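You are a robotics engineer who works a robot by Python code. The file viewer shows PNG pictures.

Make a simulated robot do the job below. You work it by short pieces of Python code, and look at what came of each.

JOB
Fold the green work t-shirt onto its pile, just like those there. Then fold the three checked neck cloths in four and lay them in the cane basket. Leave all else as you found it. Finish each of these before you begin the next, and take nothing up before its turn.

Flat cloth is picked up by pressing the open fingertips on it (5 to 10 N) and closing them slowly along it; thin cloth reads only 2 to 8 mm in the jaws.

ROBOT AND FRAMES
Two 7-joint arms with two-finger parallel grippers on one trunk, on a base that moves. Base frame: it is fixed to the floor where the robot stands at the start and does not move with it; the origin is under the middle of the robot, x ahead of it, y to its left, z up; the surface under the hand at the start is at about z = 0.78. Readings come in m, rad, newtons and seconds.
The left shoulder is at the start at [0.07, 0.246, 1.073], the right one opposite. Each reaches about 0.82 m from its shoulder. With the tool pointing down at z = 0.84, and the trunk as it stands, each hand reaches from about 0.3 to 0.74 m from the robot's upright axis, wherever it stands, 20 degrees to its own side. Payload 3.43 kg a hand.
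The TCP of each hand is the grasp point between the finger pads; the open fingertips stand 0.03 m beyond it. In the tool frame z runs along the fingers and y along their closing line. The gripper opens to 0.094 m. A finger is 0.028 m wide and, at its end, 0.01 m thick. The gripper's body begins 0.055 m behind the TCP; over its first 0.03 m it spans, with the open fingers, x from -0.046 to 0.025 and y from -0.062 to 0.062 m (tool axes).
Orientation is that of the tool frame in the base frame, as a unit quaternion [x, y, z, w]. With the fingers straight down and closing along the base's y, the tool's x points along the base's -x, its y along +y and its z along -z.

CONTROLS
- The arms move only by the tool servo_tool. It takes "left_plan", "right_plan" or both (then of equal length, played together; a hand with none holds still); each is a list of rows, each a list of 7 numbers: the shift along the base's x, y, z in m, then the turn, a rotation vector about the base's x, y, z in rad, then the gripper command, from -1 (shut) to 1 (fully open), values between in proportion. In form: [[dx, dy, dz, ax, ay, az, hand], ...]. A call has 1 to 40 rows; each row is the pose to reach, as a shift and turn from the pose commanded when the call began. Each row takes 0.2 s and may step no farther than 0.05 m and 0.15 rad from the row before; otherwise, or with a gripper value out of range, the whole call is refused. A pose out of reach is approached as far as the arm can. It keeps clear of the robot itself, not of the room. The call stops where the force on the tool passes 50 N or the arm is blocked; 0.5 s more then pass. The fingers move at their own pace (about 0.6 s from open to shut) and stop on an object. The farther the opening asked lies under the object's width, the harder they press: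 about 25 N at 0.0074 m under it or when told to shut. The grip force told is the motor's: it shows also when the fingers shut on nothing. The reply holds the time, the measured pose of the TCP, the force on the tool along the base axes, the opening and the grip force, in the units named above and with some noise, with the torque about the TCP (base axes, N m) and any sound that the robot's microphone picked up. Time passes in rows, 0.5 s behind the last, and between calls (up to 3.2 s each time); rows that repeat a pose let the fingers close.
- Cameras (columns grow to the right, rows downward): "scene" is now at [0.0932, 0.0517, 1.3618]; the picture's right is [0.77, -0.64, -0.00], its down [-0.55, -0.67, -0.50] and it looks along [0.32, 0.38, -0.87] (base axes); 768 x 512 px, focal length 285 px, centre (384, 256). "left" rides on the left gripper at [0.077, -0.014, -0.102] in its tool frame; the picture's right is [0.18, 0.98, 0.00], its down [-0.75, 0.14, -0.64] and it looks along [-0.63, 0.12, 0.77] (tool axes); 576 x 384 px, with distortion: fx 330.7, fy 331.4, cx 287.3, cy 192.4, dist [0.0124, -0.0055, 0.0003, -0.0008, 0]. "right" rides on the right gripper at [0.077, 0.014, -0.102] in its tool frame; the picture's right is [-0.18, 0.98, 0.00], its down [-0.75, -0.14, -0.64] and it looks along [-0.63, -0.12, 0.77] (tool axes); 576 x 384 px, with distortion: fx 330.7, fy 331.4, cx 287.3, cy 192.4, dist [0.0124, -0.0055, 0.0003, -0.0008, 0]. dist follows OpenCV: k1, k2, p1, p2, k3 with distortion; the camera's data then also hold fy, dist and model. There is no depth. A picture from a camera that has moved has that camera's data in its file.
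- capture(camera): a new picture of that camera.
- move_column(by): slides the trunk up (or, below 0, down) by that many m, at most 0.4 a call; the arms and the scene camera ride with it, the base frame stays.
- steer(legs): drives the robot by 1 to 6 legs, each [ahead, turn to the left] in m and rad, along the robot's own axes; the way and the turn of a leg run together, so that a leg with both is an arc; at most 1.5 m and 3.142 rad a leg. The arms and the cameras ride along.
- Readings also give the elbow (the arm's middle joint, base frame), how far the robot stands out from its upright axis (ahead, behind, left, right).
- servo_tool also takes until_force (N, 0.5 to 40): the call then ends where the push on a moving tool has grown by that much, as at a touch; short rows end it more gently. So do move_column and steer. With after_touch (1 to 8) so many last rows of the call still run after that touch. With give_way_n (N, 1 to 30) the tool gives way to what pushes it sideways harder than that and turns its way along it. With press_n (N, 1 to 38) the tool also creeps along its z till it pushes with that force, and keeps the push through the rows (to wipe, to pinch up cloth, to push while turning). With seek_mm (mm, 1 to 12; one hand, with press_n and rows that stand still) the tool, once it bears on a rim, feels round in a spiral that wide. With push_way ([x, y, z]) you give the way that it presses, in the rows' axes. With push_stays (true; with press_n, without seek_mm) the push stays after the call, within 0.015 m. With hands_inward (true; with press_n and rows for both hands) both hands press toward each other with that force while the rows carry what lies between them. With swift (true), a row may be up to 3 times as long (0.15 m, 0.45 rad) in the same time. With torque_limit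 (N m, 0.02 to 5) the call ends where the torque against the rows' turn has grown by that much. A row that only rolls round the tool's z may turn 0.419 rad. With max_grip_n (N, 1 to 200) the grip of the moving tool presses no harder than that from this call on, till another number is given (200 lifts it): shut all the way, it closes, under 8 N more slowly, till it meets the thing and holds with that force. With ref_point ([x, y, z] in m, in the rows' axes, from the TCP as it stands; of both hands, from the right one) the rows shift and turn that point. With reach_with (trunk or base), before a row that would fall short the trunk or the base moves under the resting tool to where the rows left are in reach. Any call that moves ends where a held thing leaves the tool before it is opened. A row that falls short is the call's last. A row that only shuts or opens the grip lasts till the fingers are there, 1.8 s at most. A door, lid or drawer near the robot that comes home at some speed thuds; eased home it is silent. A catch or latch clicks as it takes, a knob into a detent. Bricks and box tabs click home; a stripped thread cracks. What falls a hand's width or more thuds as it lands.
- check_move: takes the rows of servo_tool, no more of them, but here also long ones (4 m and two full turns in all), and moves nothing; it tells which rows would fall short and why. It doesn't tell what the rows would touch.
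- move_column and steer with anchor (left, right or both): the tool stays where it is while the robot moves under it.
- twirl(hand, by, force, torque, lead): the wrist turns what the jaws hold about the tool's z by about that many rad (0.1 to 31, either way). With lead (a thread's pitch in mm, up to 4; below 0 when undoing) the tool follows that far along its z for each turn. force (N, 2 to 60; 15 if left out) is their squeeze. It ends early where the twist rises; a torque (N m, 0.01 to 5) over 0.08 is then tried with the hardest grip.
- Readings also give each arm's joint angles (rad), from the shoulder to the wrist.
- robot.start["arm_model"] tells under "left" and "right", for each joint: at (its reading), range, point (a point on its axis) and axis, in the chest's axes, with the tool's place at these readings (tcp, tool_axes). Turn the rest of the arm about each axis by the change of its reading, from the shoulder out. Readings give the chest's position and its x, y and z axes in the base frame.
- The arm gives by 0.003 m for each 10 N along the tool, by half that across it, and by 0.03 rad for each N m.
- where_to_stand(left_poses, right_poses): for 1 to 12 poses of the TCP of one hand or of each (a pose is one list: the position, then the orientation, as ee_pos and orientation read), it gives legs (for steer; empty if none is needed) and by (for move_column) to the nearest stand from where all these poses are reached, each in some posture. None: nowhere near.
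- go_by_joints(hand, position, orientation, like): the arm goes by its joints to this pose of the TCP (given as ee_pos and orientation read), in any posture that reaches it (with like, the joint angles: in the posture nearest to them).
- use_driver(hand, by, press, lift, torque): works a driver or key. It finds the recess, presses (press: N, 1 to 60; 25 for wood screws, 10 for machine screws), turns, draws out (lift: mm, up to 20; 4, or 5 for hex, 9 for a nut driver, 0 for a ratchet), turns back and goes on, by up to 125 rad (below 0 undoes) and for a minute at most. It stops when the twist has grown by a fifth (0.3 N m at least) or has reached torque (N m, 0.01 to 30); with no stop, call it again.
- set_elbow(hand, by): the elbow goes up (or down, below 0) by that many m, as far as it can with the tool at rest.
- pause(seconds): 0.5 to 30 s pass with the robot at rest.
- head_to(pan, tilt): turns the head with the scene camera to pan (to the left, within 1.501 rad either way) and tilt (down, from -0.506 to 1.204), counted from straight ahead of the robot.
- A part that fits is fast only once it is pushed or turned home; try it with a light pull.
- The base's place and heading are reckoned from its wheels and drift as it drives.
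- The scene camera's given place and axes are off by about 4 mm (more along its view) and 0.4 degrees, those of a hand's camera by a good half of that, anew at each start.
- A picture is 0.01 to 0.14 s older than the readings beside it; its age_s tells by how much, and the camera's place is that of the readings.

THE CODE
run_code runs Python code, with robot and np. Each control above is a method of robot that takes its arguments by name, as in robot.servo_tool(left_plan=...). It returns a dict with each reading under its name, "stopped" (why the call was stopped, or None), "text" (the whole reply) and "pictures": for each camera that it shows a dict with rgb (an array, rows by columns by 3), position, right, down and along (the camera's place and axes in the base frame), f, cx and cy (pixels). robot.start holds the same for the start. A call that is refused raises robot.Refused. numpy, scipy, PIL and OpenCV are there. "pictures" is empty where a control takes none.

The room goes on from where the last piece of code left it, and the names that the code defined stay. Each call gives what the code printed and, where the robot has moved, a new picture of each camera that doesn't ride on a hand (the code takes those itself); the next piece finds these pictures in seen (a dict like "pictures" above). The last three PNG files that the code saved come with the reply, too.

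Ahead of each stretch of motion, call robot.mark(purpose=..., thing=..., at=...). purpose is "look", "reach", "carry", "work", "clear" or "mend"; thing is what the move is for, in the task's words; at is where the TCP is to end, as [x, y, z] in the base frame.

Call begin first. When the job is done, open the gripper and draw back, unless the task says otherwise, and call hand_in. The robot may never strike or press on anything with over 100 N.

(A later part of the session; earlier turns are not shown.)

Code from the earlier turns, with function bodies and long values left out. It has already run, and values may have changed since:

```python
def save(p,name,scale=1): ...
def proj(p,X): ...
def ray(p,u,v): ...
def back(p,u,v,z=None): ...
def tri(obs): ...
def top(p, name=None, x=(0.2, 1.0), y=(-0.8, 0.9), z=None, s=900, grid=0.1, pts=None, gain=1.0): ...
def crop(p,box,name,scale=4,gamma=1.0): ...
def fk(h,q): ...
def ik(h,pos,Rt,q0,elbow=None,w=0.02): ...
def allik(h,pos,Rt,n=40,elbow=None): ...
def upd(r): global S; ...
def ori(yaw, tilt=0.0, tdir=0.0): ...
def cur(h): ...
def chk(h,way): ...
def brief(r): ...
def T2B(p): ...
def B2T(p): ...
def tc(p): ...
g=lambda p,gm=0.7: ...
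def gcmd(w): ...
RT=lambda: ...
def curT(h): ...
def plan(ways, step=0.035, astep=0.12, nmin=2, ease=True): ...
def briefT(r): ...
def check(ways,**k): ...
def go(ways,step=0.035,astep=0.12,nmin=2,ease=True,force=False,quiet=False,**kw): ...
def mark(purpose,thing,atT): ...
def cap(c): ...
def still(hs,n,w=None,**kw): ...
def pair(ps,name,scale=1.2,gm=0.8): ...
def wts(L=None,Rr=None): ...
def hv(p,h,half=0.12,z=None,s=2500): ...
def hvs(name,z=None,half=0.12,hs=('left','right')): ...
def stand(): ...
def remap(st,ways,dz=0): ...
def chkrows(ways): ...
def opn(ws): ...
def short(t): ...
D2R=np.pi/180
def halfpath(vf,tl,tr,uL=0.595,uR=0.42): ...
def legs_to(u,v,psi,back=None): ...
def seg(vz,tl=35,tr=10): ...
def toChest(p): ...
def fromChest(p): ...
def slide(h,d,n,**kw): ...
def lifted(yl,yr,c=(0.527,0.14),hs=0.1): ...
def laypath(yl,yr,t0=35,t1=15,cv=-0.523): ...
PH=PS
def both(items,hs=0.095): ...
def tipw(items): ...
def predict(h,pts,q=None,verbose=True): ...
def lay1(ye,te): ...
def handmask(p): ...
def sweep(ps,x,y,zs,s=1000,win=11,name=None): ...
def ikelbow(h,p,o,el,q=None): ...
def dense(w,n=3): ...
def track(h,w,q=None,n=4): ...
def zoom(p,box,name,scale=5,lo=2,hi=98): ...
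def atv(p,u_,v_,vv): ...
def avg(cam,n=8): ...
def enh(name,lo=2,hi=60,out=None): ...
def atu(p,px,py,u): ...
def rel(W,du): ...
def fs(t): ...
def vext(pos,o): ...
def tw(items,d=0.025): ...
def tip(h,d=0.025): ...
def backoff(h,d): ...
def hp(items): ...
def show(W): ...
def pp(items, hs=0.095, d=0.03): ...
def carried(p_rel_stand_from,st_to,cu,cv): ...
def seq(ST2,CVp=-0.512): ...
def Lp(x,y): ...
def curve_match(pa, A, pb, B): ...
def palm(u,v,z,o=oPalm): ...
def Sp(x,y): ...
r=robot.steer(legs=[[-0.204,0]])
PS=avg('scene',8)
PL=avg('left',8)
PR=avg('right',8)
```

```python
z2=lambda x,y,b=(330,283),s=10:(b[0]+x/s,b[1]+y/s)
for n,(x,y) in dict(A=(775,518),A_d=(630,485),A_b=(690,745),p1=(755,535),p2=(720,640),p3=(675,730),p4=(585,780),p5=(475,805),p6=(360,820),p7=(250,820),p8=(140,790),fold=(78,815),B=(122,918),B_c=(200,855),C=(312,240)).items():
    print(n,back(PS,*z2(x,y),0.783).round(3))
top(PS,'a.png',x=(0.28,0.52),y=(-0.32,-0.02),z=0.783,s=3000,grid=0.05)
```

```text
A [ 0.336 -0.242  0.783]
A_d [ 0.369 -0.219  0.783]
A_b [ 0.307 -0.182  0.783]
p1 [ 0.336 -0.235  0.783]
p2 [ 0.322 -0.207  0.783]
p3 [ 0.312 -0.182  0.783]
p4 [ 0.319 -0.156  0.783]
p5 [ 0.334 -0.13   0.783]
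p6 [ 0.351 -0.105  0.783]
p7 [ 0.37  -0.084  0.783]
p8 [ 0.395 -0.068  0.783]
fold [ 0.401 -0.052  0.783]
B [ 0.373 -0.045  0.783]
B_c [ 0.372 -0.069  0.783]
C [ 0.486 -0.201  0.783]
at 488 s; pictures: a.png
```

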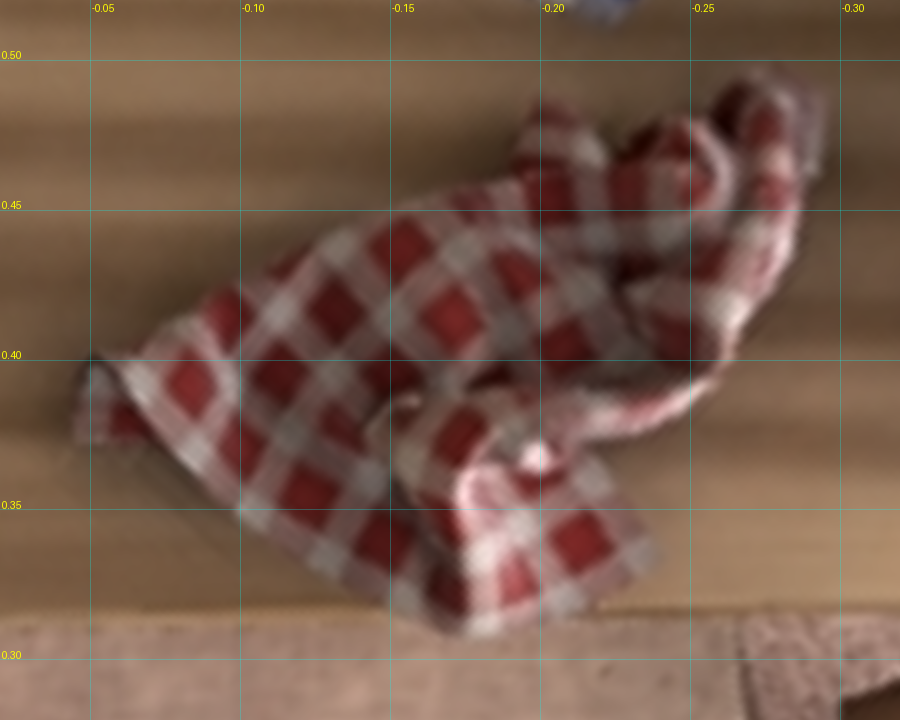

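```python
oA=ori(-18*D2R)
A=np.array([0.334,-0.243]);dg=np.array([np.cos(72*D2R),np.sin(72*D2R)])
c=A+0.024*dg
W={'right':[((c[0],c[1],0.90),oA,0.036)]}
print(check({'right':W['right']+[((c[0],c[1],0.812),oA,0.036),((c[0]+0.05,c[1],1.2),oA,0.0)]}))
mark('reach','red checked neck cloth',(c[0],c[1],0.812))
go(W)
PR=avg('right',6);PS=avg('scene',4)
crop(PR,(0,0,576,384),'a.png',2)
top(PR,'b.png',x=(0.28,0.46),y=(-0.30,-0.12),z=0.782,s=4500,grid=0.02)
```

```text
53 rows: every row is in reach
t 492.4 stopped None
  left [0.5322, -0.0832, 1.0196] yaw -90 z [0.07, -0.04, -1.0] F [0.7, -1.1, 0.1] w 0.0448 gf 0.0 q [1.04, 1.17, 1.98, 2.22, -1.23, -1.95, 0.96] el [0.6, 0.25, 1.19]
  right [0.3397, -0.2186, 0.9011] yaw -18 z [-0.0, 0.0, -1.0] F [0.1, 0.1, 0.4] w 0.037 gf 0.1 q [1.4, 0.31, 1.27, 1.75, 0.9, 1.49, -2.64] el [0.06, -0.38, 1.19]
  base [0.085, 0.09] -0.884 chestz 1.2584 out [0.46, 0.27, 0.58, 0.37]
  > right joints allow a turn about the tool's z of: [6.283, -0.524]
at 492 s; pictures: scene, a.png, b.png
```

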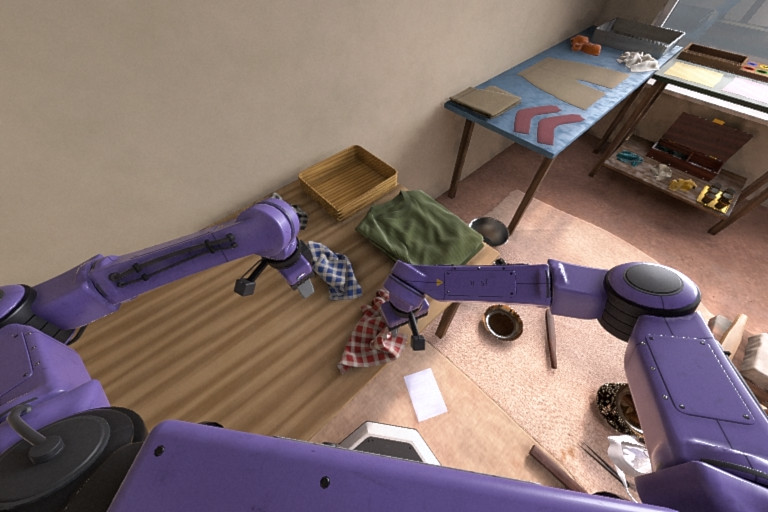

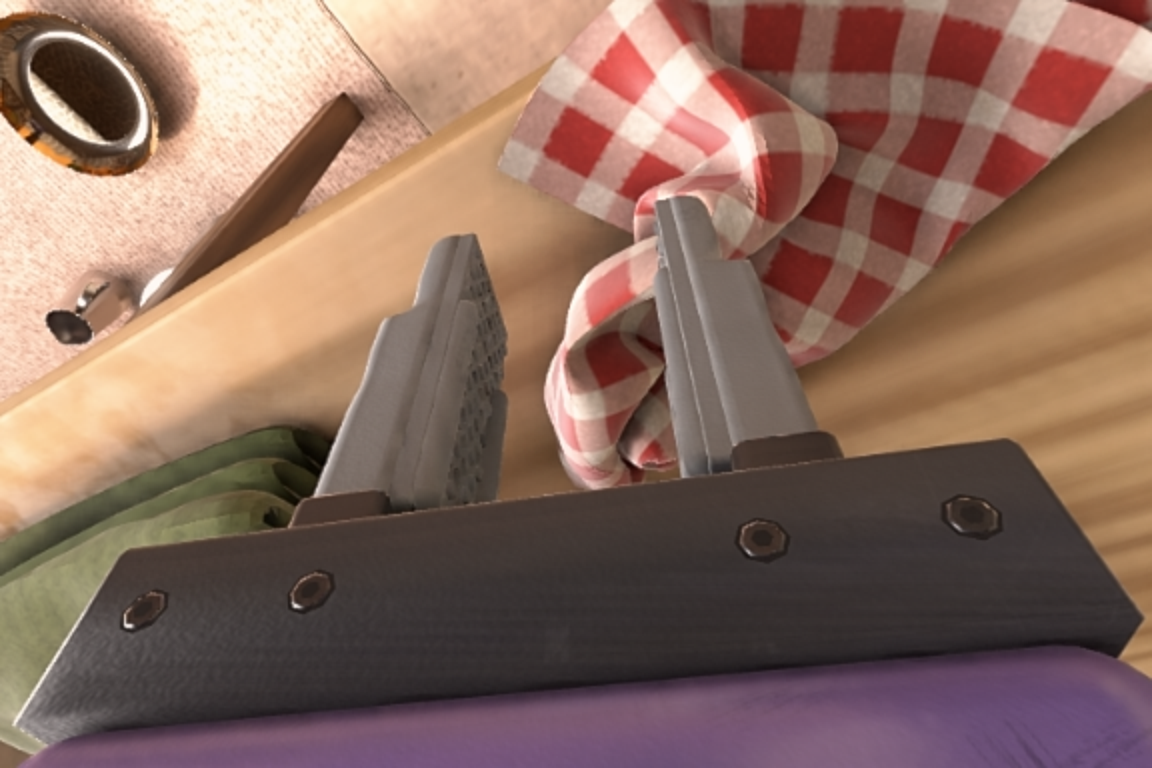

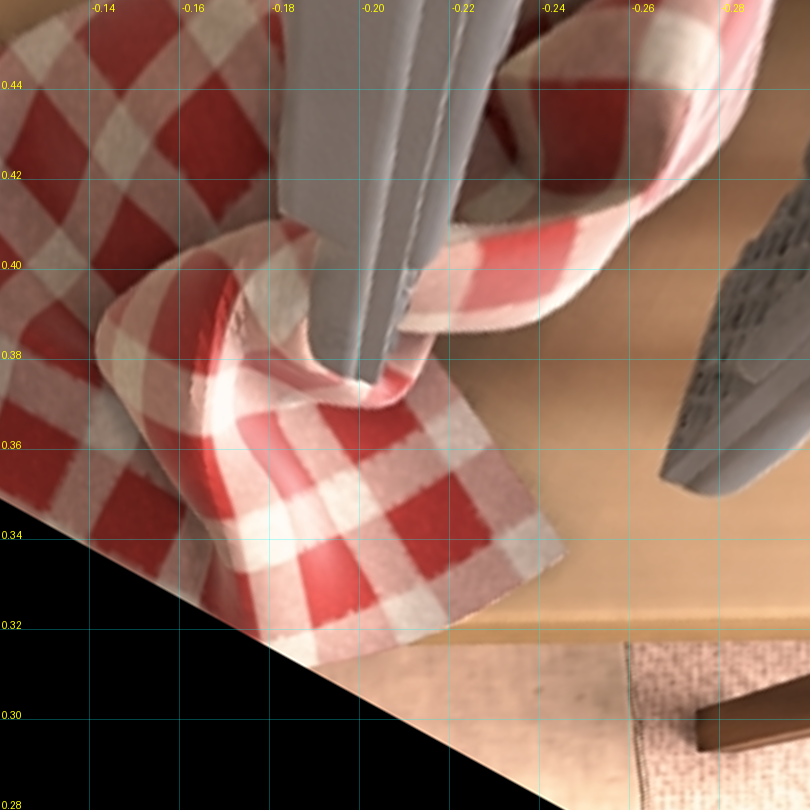

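```python
oA=ori(-13*D2R)
go({'right':[((0.3425,-0.218,0.818),oA,0.034)]},quiet=True)
still(['right'],4,press_n=7)
still(['right'],5,w=0.0,press_n=7,max_grip_n=10)
PR=avg('right',4);crop(PR,(0,0,576,384),'a.png',2)
```

```text
t 494.9 stopped None
  left [0.5317, -0.0829, 1.02] yaw -90 z [0.07, -0.04, -1.0] F [0.8, -1.1, -0.3] w 0.0448 gf 0.1 q [1.04, 1.18, 1.98, 2.22, -1.23, -1.95, 0.96] el [0.6, 0.25, 1.19]
  right [0.3423, -0.217, 0.8118] yaw -13 z [0.0, 0.0, -1.0] F [-1.1, 0.1, 4.9] w 0.034 gf 0.0 q [1.23, 0.23, 1.2, 1.55, 0.84, 1.34, -2.71] el [0.08, -0.36, 1.15]
  base [0.085, 0.09] -0.884 chestz 1.2581 out [0.46, 0.27, 0.57, 0.36]
  > right joints allow a turn about the tool's z of: [6.283, -0.349]
t 498.3 stopped None
  left [0.5318, -0.083, 1.0198] yaw -90 z [0.07, -0.04, -1.0] F [0.8, -0.9, -0.4] w 0.0448 gf 0.1 q [1.04, 1.18, 1.98, 2.22, -1.23, -1.95, 0.96] el [0.6, 0.25, 1.19]
  right [0.343, -0.2173, 0.8116] yaw -13 z [0.0, -0.0, -1.0] F [-0.0, -0.7, 7.9] w 0.0 gf 19.6 q [1.24, 0.22, 1.19, 1.54, 0.84, 1.34, -2.71] el [0.08, -0.36, 1.15]
  base [0.085, 0.09] -0.884 chestz 1.258 out [0.46, 0.27, 0.57, 0.35]
  > right joints allow a turn about the tool's z of: [6.283, -0.349]
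at 498 s; pictures: scene, a.png
```

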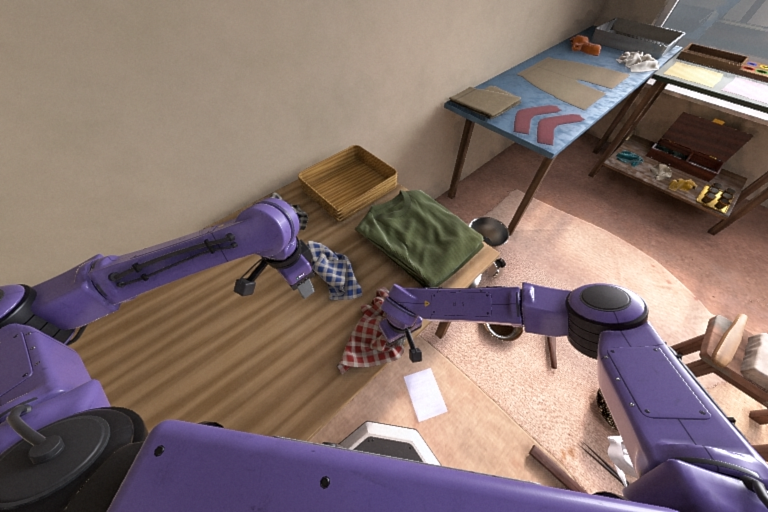

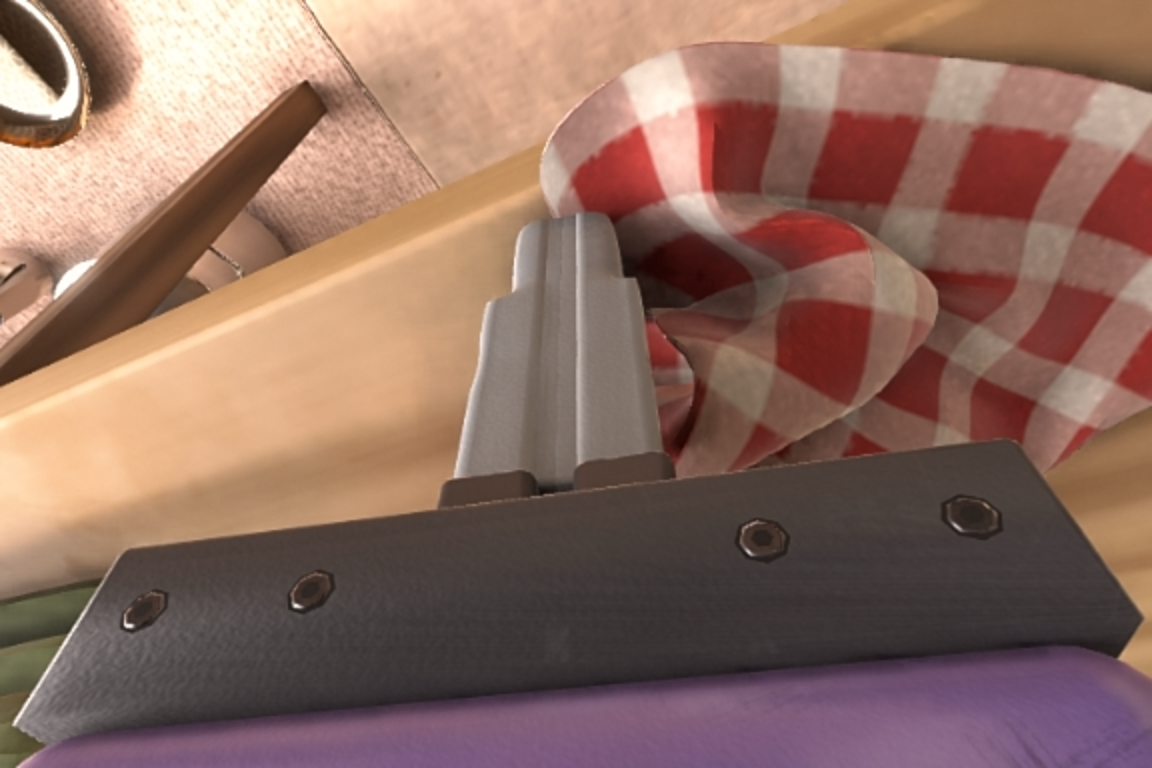

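```python
mark('work','red checked neck cloth',(0.36,-0.21,0.87))
go({'right':[((0.35,-0.215,0.865),oA,0.0)]},step=0.02)
PR=avg('right',4);crop(PR,(0,0,576,384),'a.png',2)
PS=avg('scene',4);crop(PS,(320,270,440,390),'b.png',7)
```

```text
t 499.8 stopped None
  left [0.5321, -0.0831, 1.0197] yaw -90 z [0.07, -0.04, -1.0] F [1.2, -0.7, -0.3] w 0.0448 gf 0.1 q [1.04, 1.18, 1.98, 2.22, -1.23, -1.96, 0.96] el [0.6, 0.25, 1.19]
  right [0.349, -0.2144, 0.8627] yaw -13 z [-0.0, -0.0, -1.0] F [0.4, 0.2, -0.6] w 0.0 gf 19.5 q [1.34, 0.24, 1.22, 1.65, 0.9, 1.41, -2.71] el [0.08, -0.37, 1.18]
  base [0.085, 0.09] -0.884 chestz 1.258 out [0.46, 0.27, 0.58, 0.35]
  > right joints allow a turn about the tool's z of: [6.283, -0.349]
at 500 s; pictures: scene, a.png, b.png
```

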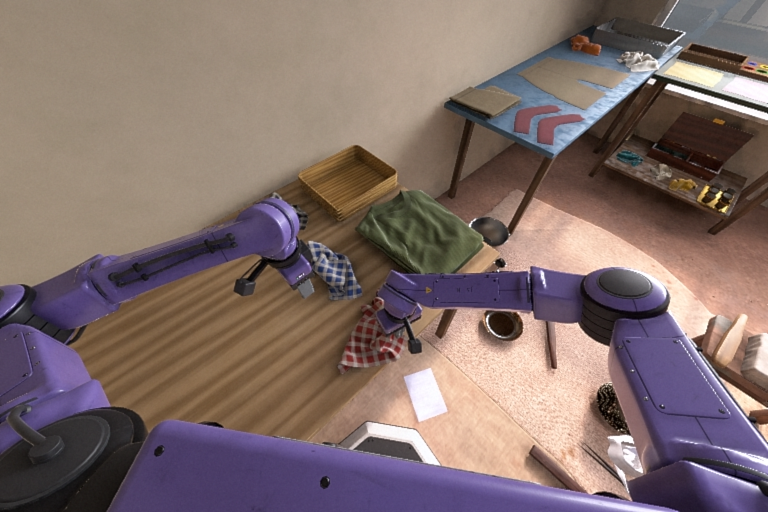

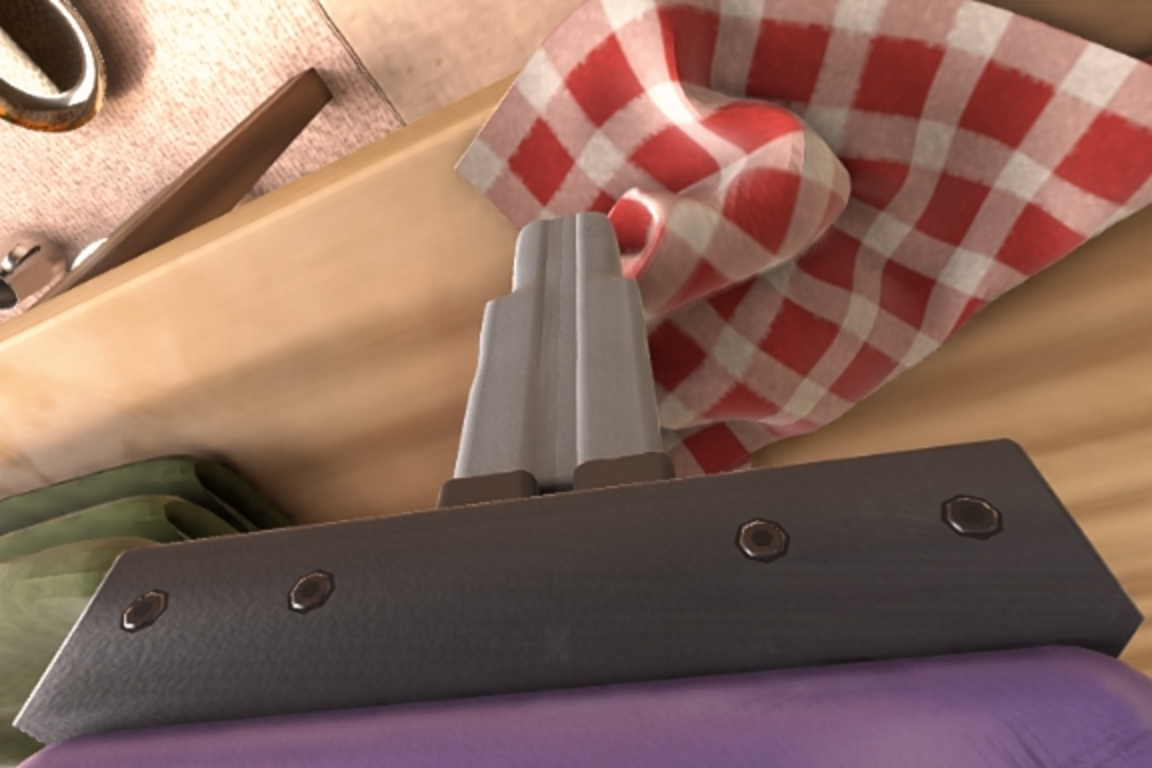

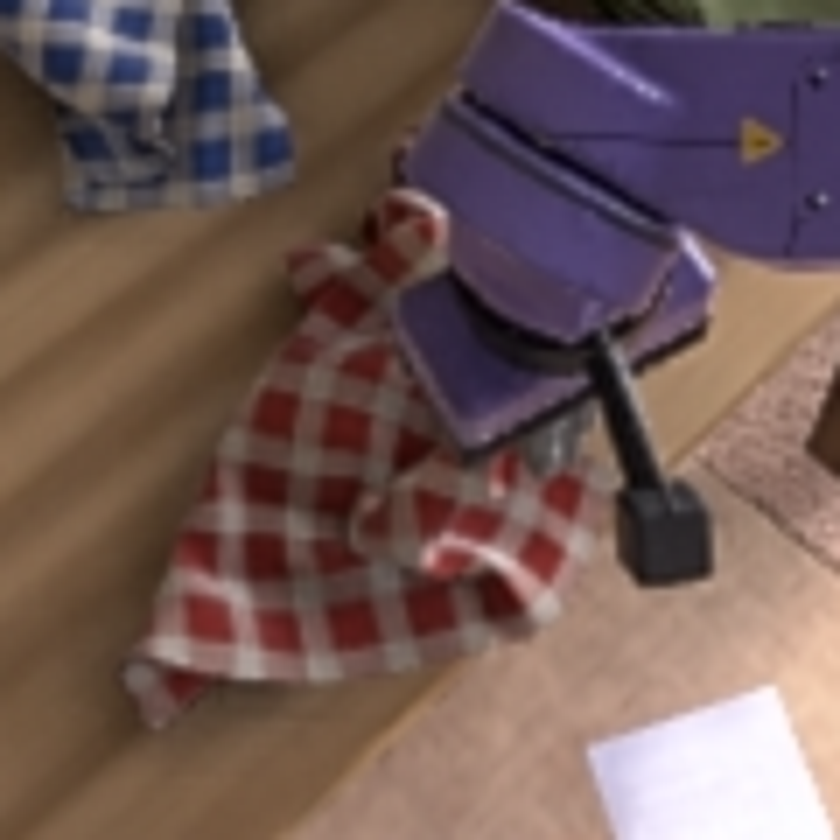

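```python
PRa=PR
top(PR,'b.png',x=(0.28,0.46),y=(-0.30,-0.12),z=0.782,s=4500,grid=0.02)
zoom(PR,(215,0,440,180),'a.png',5,0.5,99.9)
print(back(PR,454/2,166/2,0.782))
```

```text
[ 0.331 -0.243  0.782]
at 500 s; pictures: b.png, a.png
```

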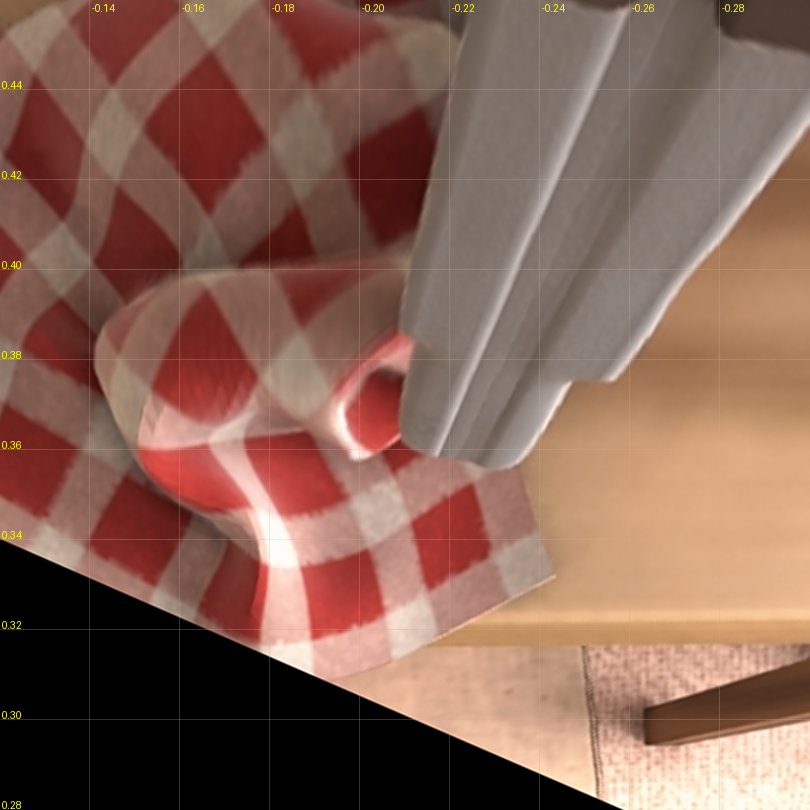

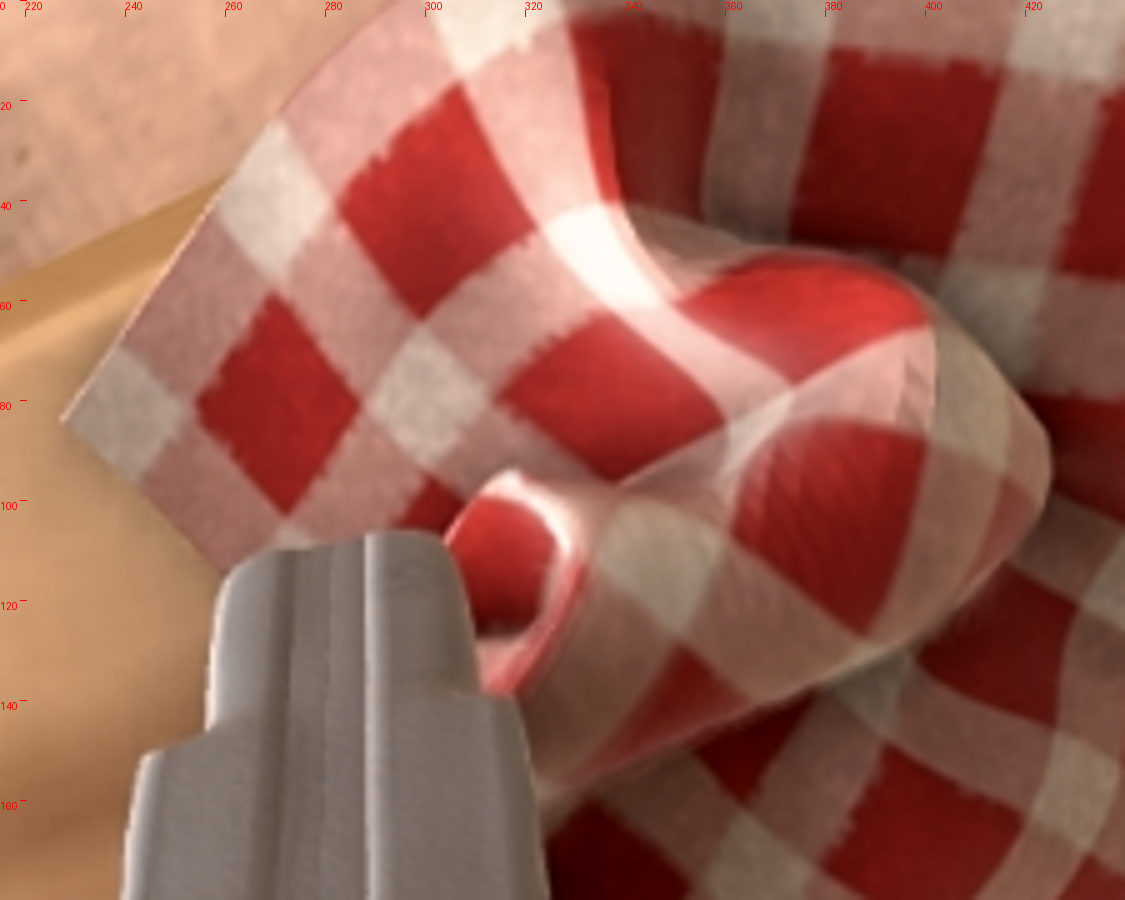

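```python
oA=ori(-8*D2R)
mark('mend','red checked neck cloth',(0.340,-0.204,0.812))
go({'right':[((0.341,-0.208,0.85),oA,0.052),((0.340,-0.204,0.818),oA,0.052)]},step=0.015,quiet=True)
still(['right'],4,press_n=7)
P1=avg('right',3)
still(['right'],4,w=0.02,press_n=7,max_grip_n=10)
P2=avg('right',3)
pair([P1,P2],'a.png',1.5,1.0)
```

```text
t 502.6 stopped None
  left [0.5318, -0.0829, 1.0199] yaw -90 z [0.07, -0.04, -1.0] F [1.2, -1.0, -0.2] w 0.0448 gf 0.0 q [1.04, 1.18, 1.98, 2.22, -1.23, -1.95, 0.96] el [0.6, 0.25, 1.19]
  right [0.3403, -0.2037, 0.8122] yaw -8 z [0.01, 0.01, -1.0] F [-0.4, 0.9, 5.0] w 0.0525 gf 0.0 q [1.24, 0.21, 1.18, 1.57, 0.84, 1.32, -2.76] el [0.08, -0.36, 1.15]
  base [0.085, 0.09] -0.884 chestz 1.2586 out [0.46, 0.27, 0.57, 0.35]
  > right joints allow a turn about the tool's z of: [6.283, -0.349]
t 504.9 stopped None
  left [0.5319, -0.0829, 1.0198] yaw -90 z [0.07, -0.04, -1.0] F [1.3, -0.7, -0.2] w 0.0448 gf 0.1 q [1.04, 1.18, 1.98, 2.22, -1.23, -1.95, 0.96] el [0.6, 0.25, 1.19]
  right [0.3407, -0.2034, 0.8122] yaw -8 z [0.01, 0.01, -1.0] F [0.3, 1.3, 6.4] w 0.0196 gf 1.4 q [1.24, 0.21, 1.18, 1.57, 0.85, 1.32, -2.76] el [0.08, -0.36, 1.15]
  base [0.085, 0.09] -0.884 chestz 1.2584 out [0.46, 0.27, 0.58, 0.35]
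  > right joints allow a turn about the tool's z of: [6.283, -0.349]
at 505 s; pictures: scene, a.png
```

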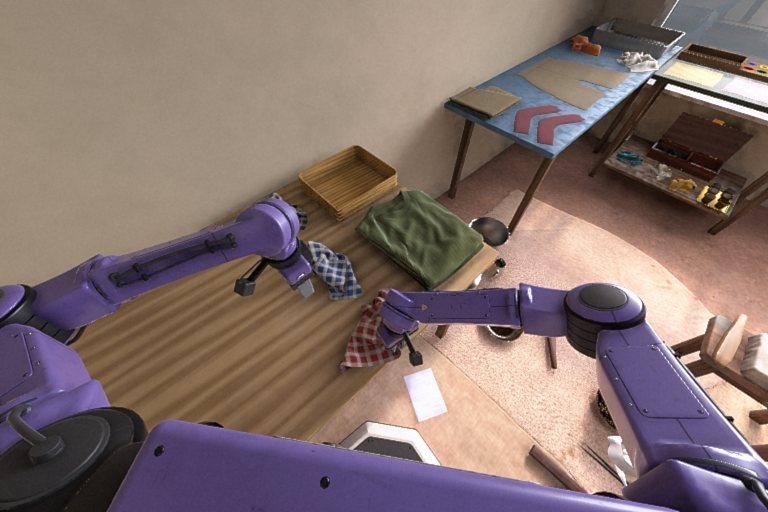

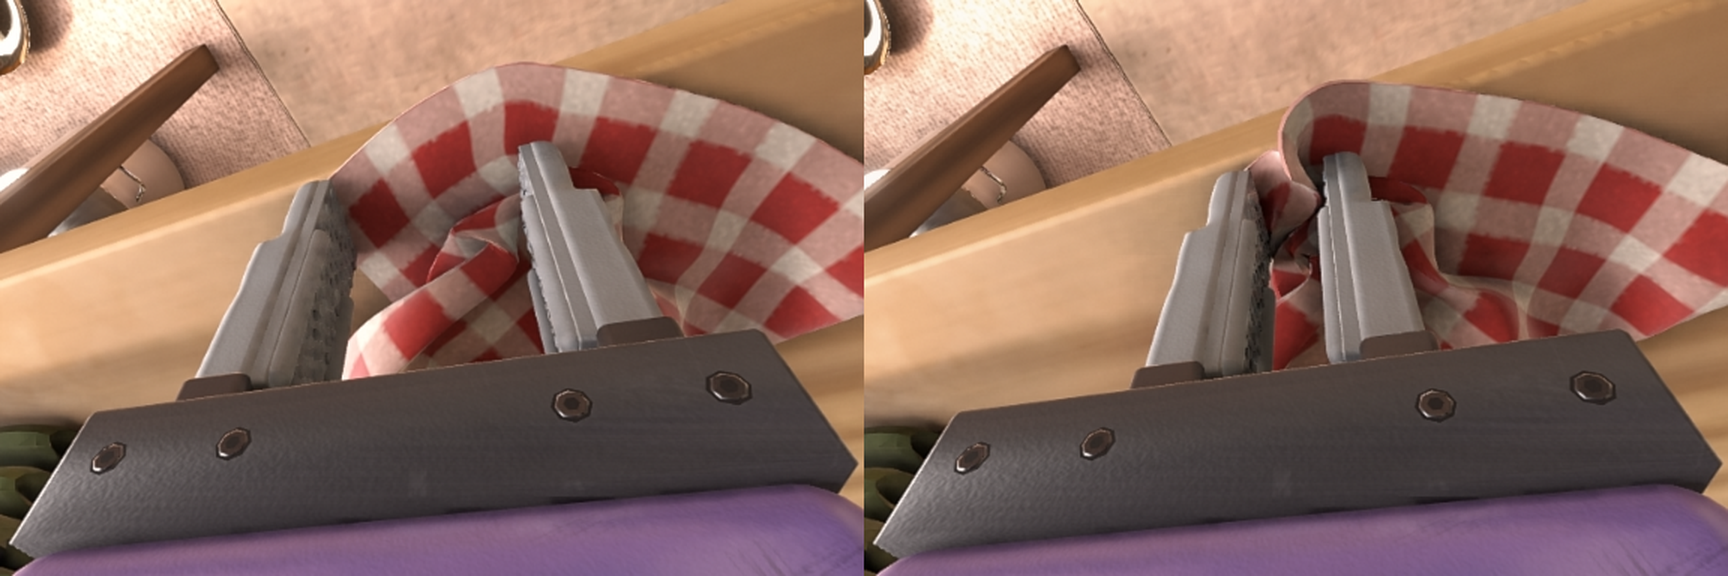

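```python
still(['right'],3,w=0.0,press_n=7,max_grip_n=10)
P2=avg('right',3);crop(P2,(150,0,450,260),'a.png',3.5)
```

```text
t 506.3 stopped None
  left [0.5319, -0.0829, 1.0198] yaw -90 z [0.07, -0.04, -1.0] F [1.0, -0.7, -0.3] w 0.0448 gf 0.1 q [1.04, 1.18, 1.98, 2.22, -1.23, -1.95, 0.96] el [0.6, 0.25, 1.19]
  right [0.3407, -0.2035, 0.8123] yaw -8 z [0.0, 0.01, -1.0] F [0.8, 0.4, 5.3] w 0.0118 gf 8.5 q [1.24, 0.21, 1.18, 1.57, 0.84, 1.32, -2.76] el [0.08, -0.36, 1.15]
  base [0.085, 0.09] -0.884 chestz 1.2584 out [0.46, 0.27, 0.58, 0.35]
  > right joints allow a turn about the tool's z of: [6.283, -0.349]
at 506 s; pictures: scene, a.png
```

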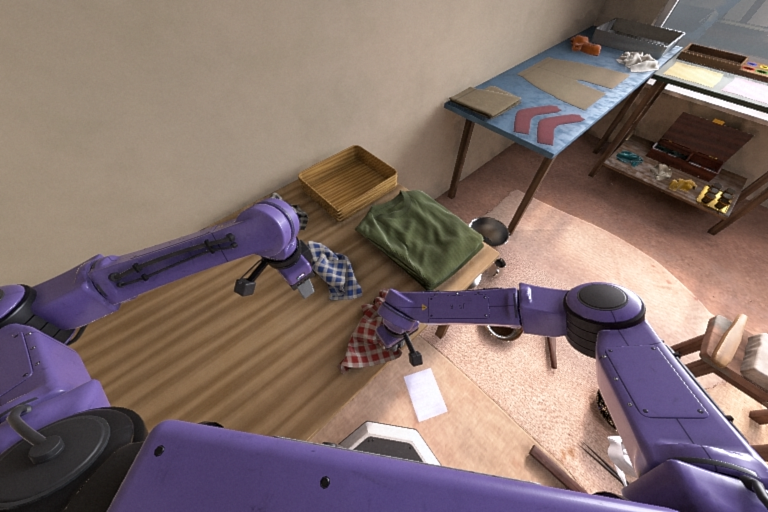

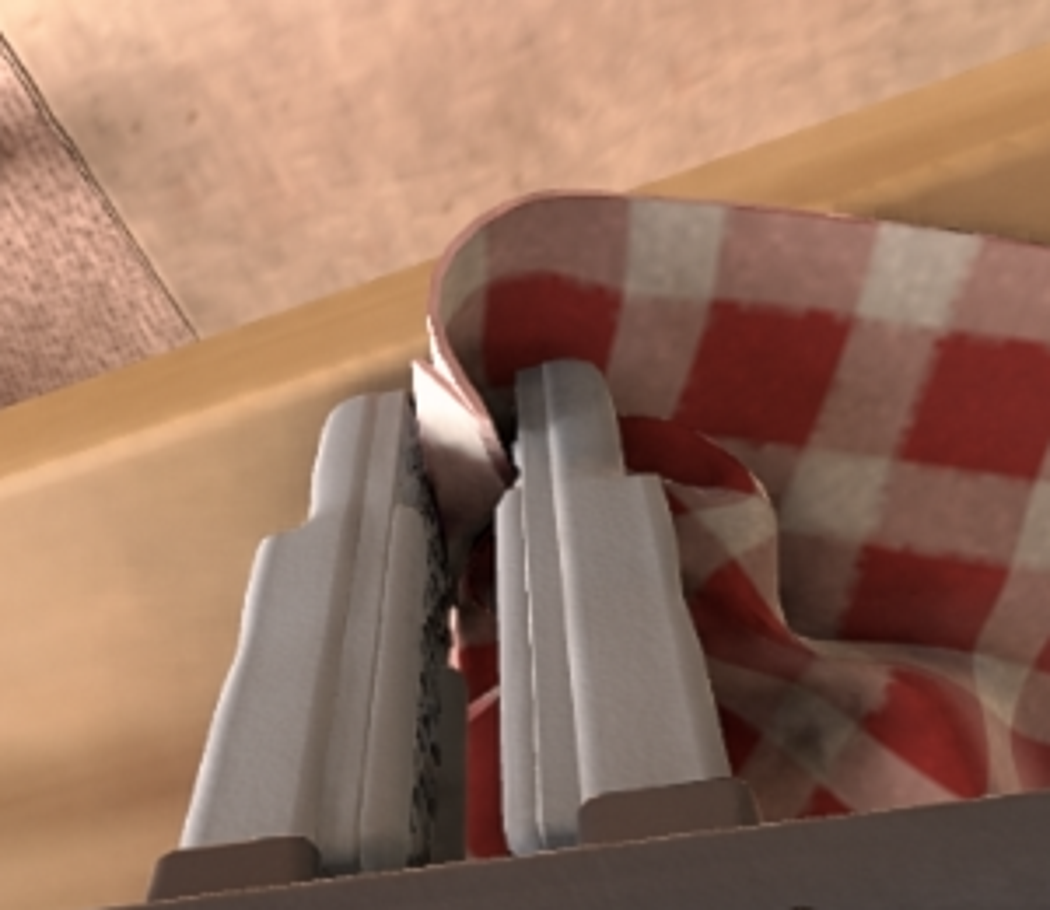

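```python
W={'right':[((0.35,-0.205,0.90),oA,0.0),((0.385,-0.24,1.20),ori(-75*D2R),0.0)]}
mark('carry','red checked neck cloth',(0.385,-0.24,1.20))
go(W,step=0.03)
PS=avg('scene',4);PL=avg('left',4);PR=avg('right',4)
crop(PS,(300,200,520,420),'b.png',4.5);pair([PL,PR],'a.png',1.5,1.0)
```

```text
t 510.0 stopped None
  left [0.5321, -0.0832, 1.0197] yaw -90 z [0.07, -0.04, -1.0] F [0.6, -1.1, -0.1] w 0.0448 gf 0.0 q [1.04, 1.18, 1.98, 2.22, -1.23, -1.95, 0.96] el [0.6, 0.25, 1.19]
  right [0.3847, -0.2409, 1.1979] yaw -75 z [-0.0, 0.01, -1.0] F [0.1, 0.7, -0.8] w 0.0104 gf 8.8 q [1.86, 0.26, 1.62, 1.59, 1.16, 2.07, -2.06] el [0.08, -0.37, 1.34]
  base [0.085, 0.09] -0.884 chestz 1.2582 out [0.5, 0.27, 0.57, 0.35]
  > right joints allow a turn about the tool's z of: [5.585, -0.873]
at 510 s; pictures: scene, b.png, a.png
```

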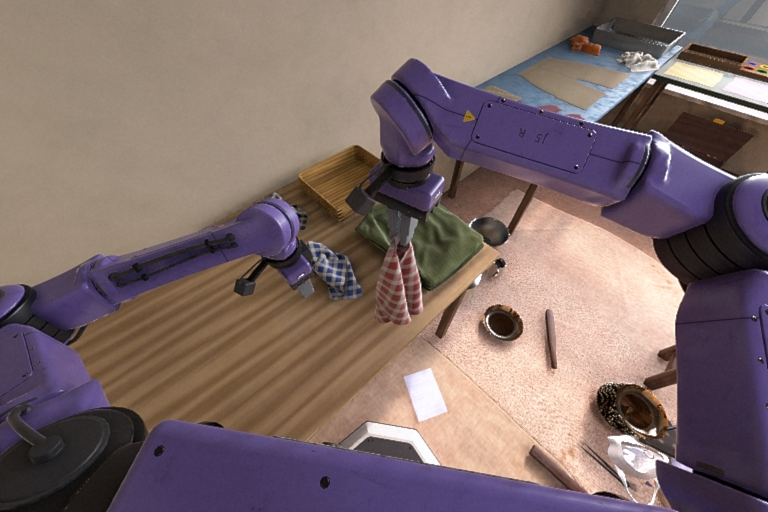

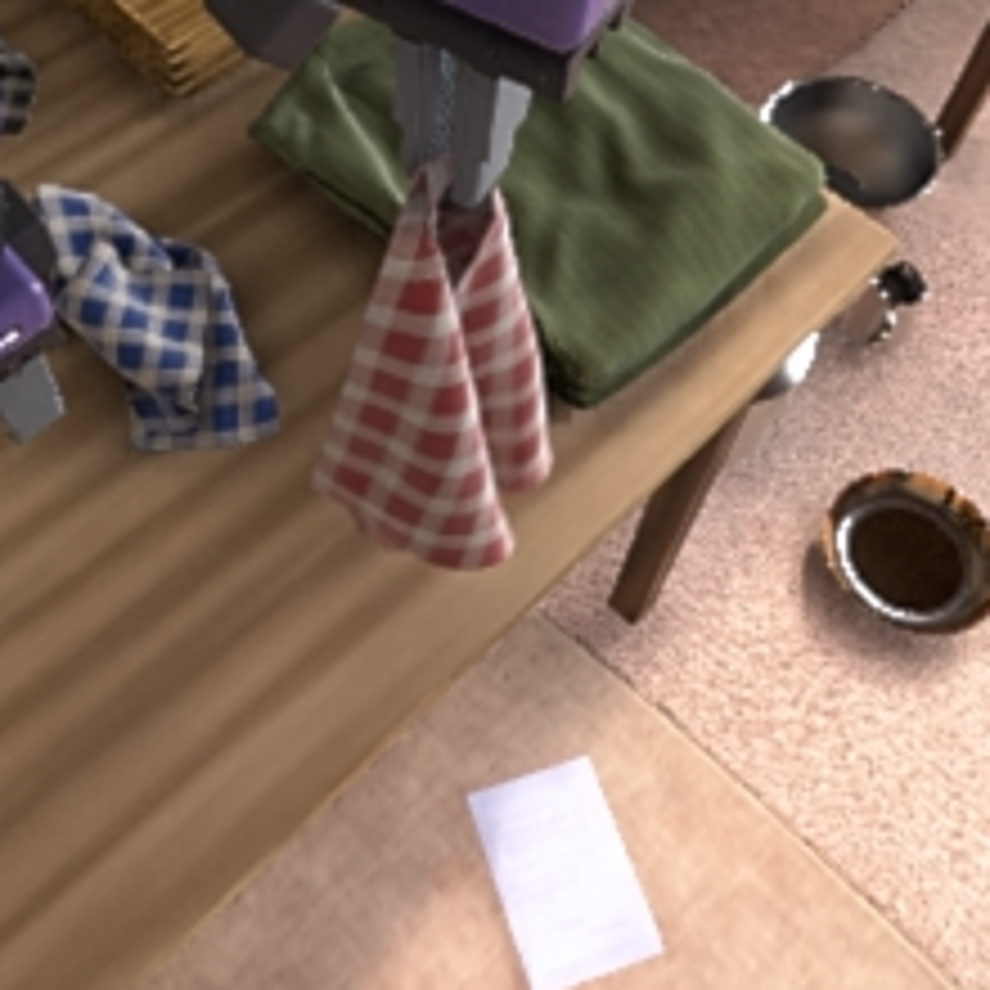

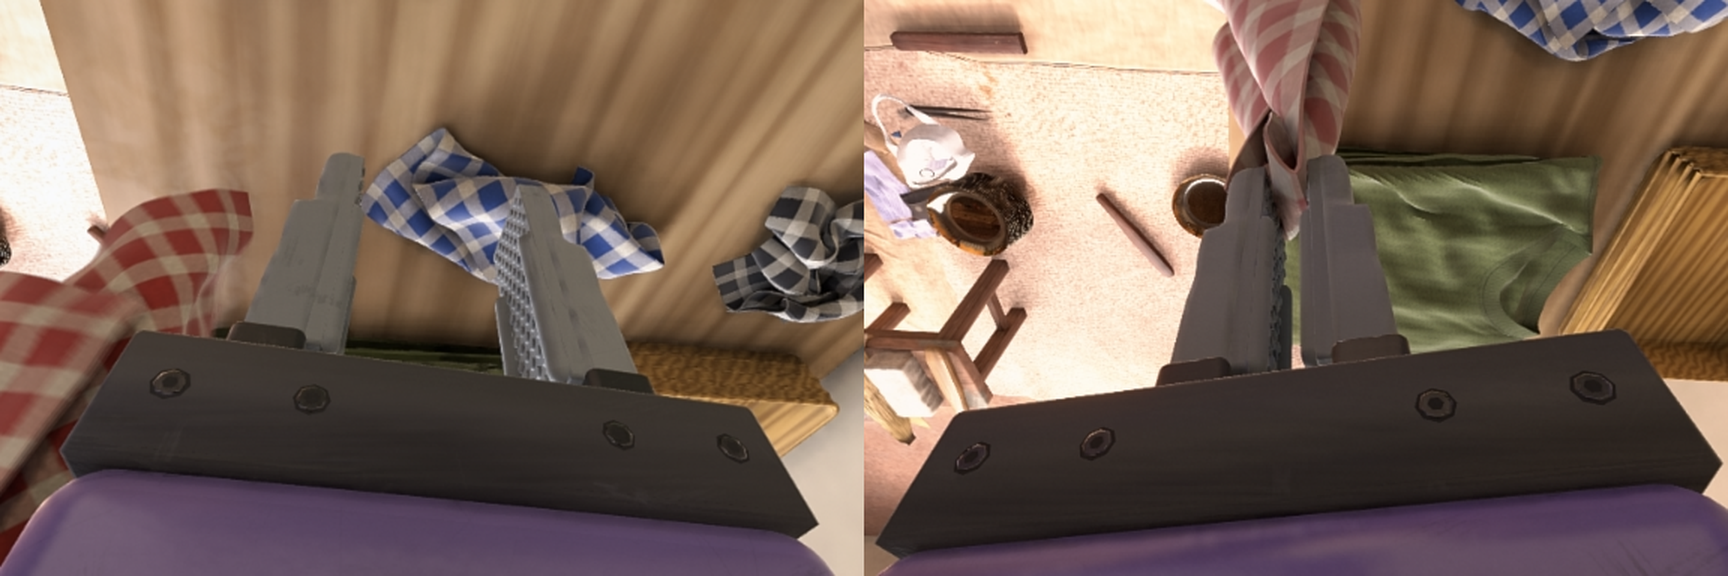

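```python
mark('carry','red checked neck cloth',(0.72,0.05,1.20))
r=robot.steer(legs=[[0,0.33],[0.2,0.554]]);briefT(r)
PS=cap('scene');PL=cap('left');PR=cap('right')
crop(PS,(280,170,520,410),'b.png',4.2);pair([PL,PR],'a.png',1.5,1.0)
```

```text
t 514.0 stopped None
  left [0.695, 0.261, 1.0201] yaw -40 z [0.08, 0.03, -1.0] F [0.7, -0.0, -0.6] w 0.0448 gf 0.0 q [1.04, 1.18, 1.97, 2.22, -1.23, -1.95, 0.96] el [0.48, 0.53, 1.19]
  right [0.7195, 0.0462, 1.1978] yaw -25 z [-0.0, 0.0, -1.0] F [-0.8, 0.2, -0.5] w 0.0107 gf 9.6 q [1.86, 0.26, 1.62, 1.59, 1.16, 2.07, -2.06] el [0.62, -0.27, 1.34]
  base [0.277, 0.027] -0.021 chestz 1.2582 out [0.5, 0.27, 0.57, 0.35]
at 514 s; pictures: scene, b.png, a.png
```

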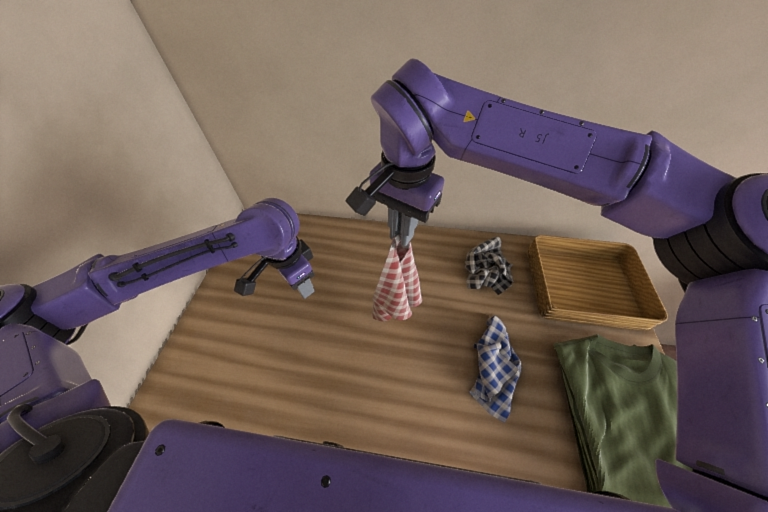

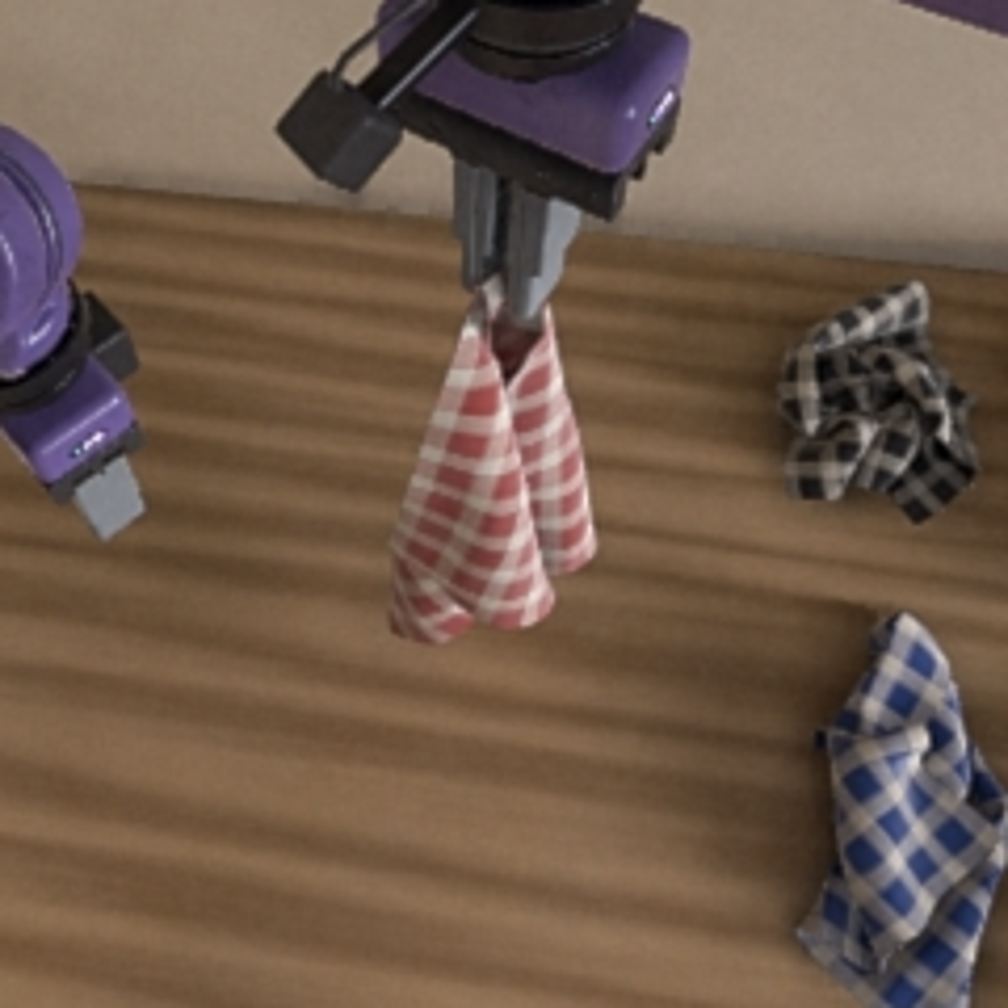

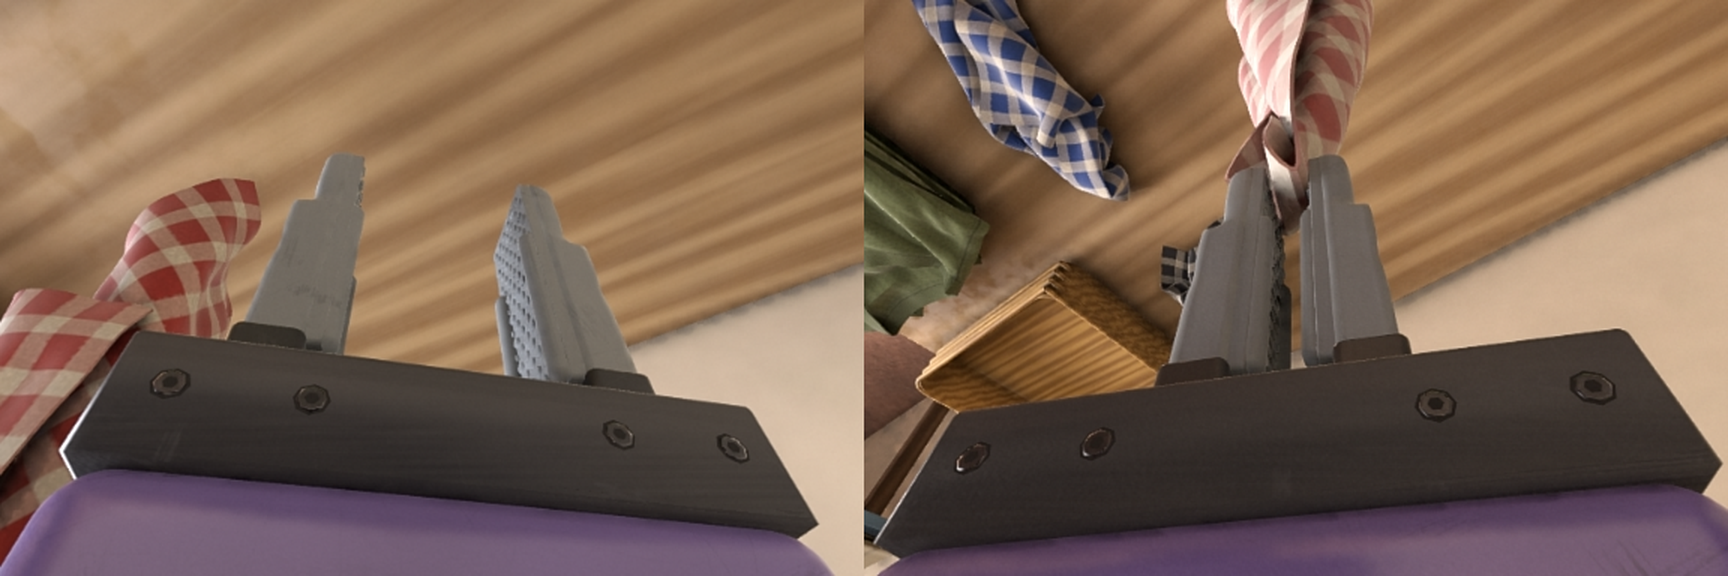

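```python
r=robot.capture(camera='scene');print(r['text'][:200])
PS=cap('scene');PL=cap('left');PS2=cap('scene');PL2=cap('left')
zoom(PS,(360,225,440,335),'b.png',9,0.5,99.9);zoom(PL,(0,100,200,384),'a.png',3.6,0.5,99.9)
print(np.abs(PL['rgb'].astype(float)-PL2['rgb'])[110:300,0:180].mean(), np.abs(PL['rgb'].astype(float)-PL2['rgb'])[0:100,0:180].mean())
```

```text
taken
2.659961013645224 1.557574074074074
at 517 s; pictures: b.png, a.png
```

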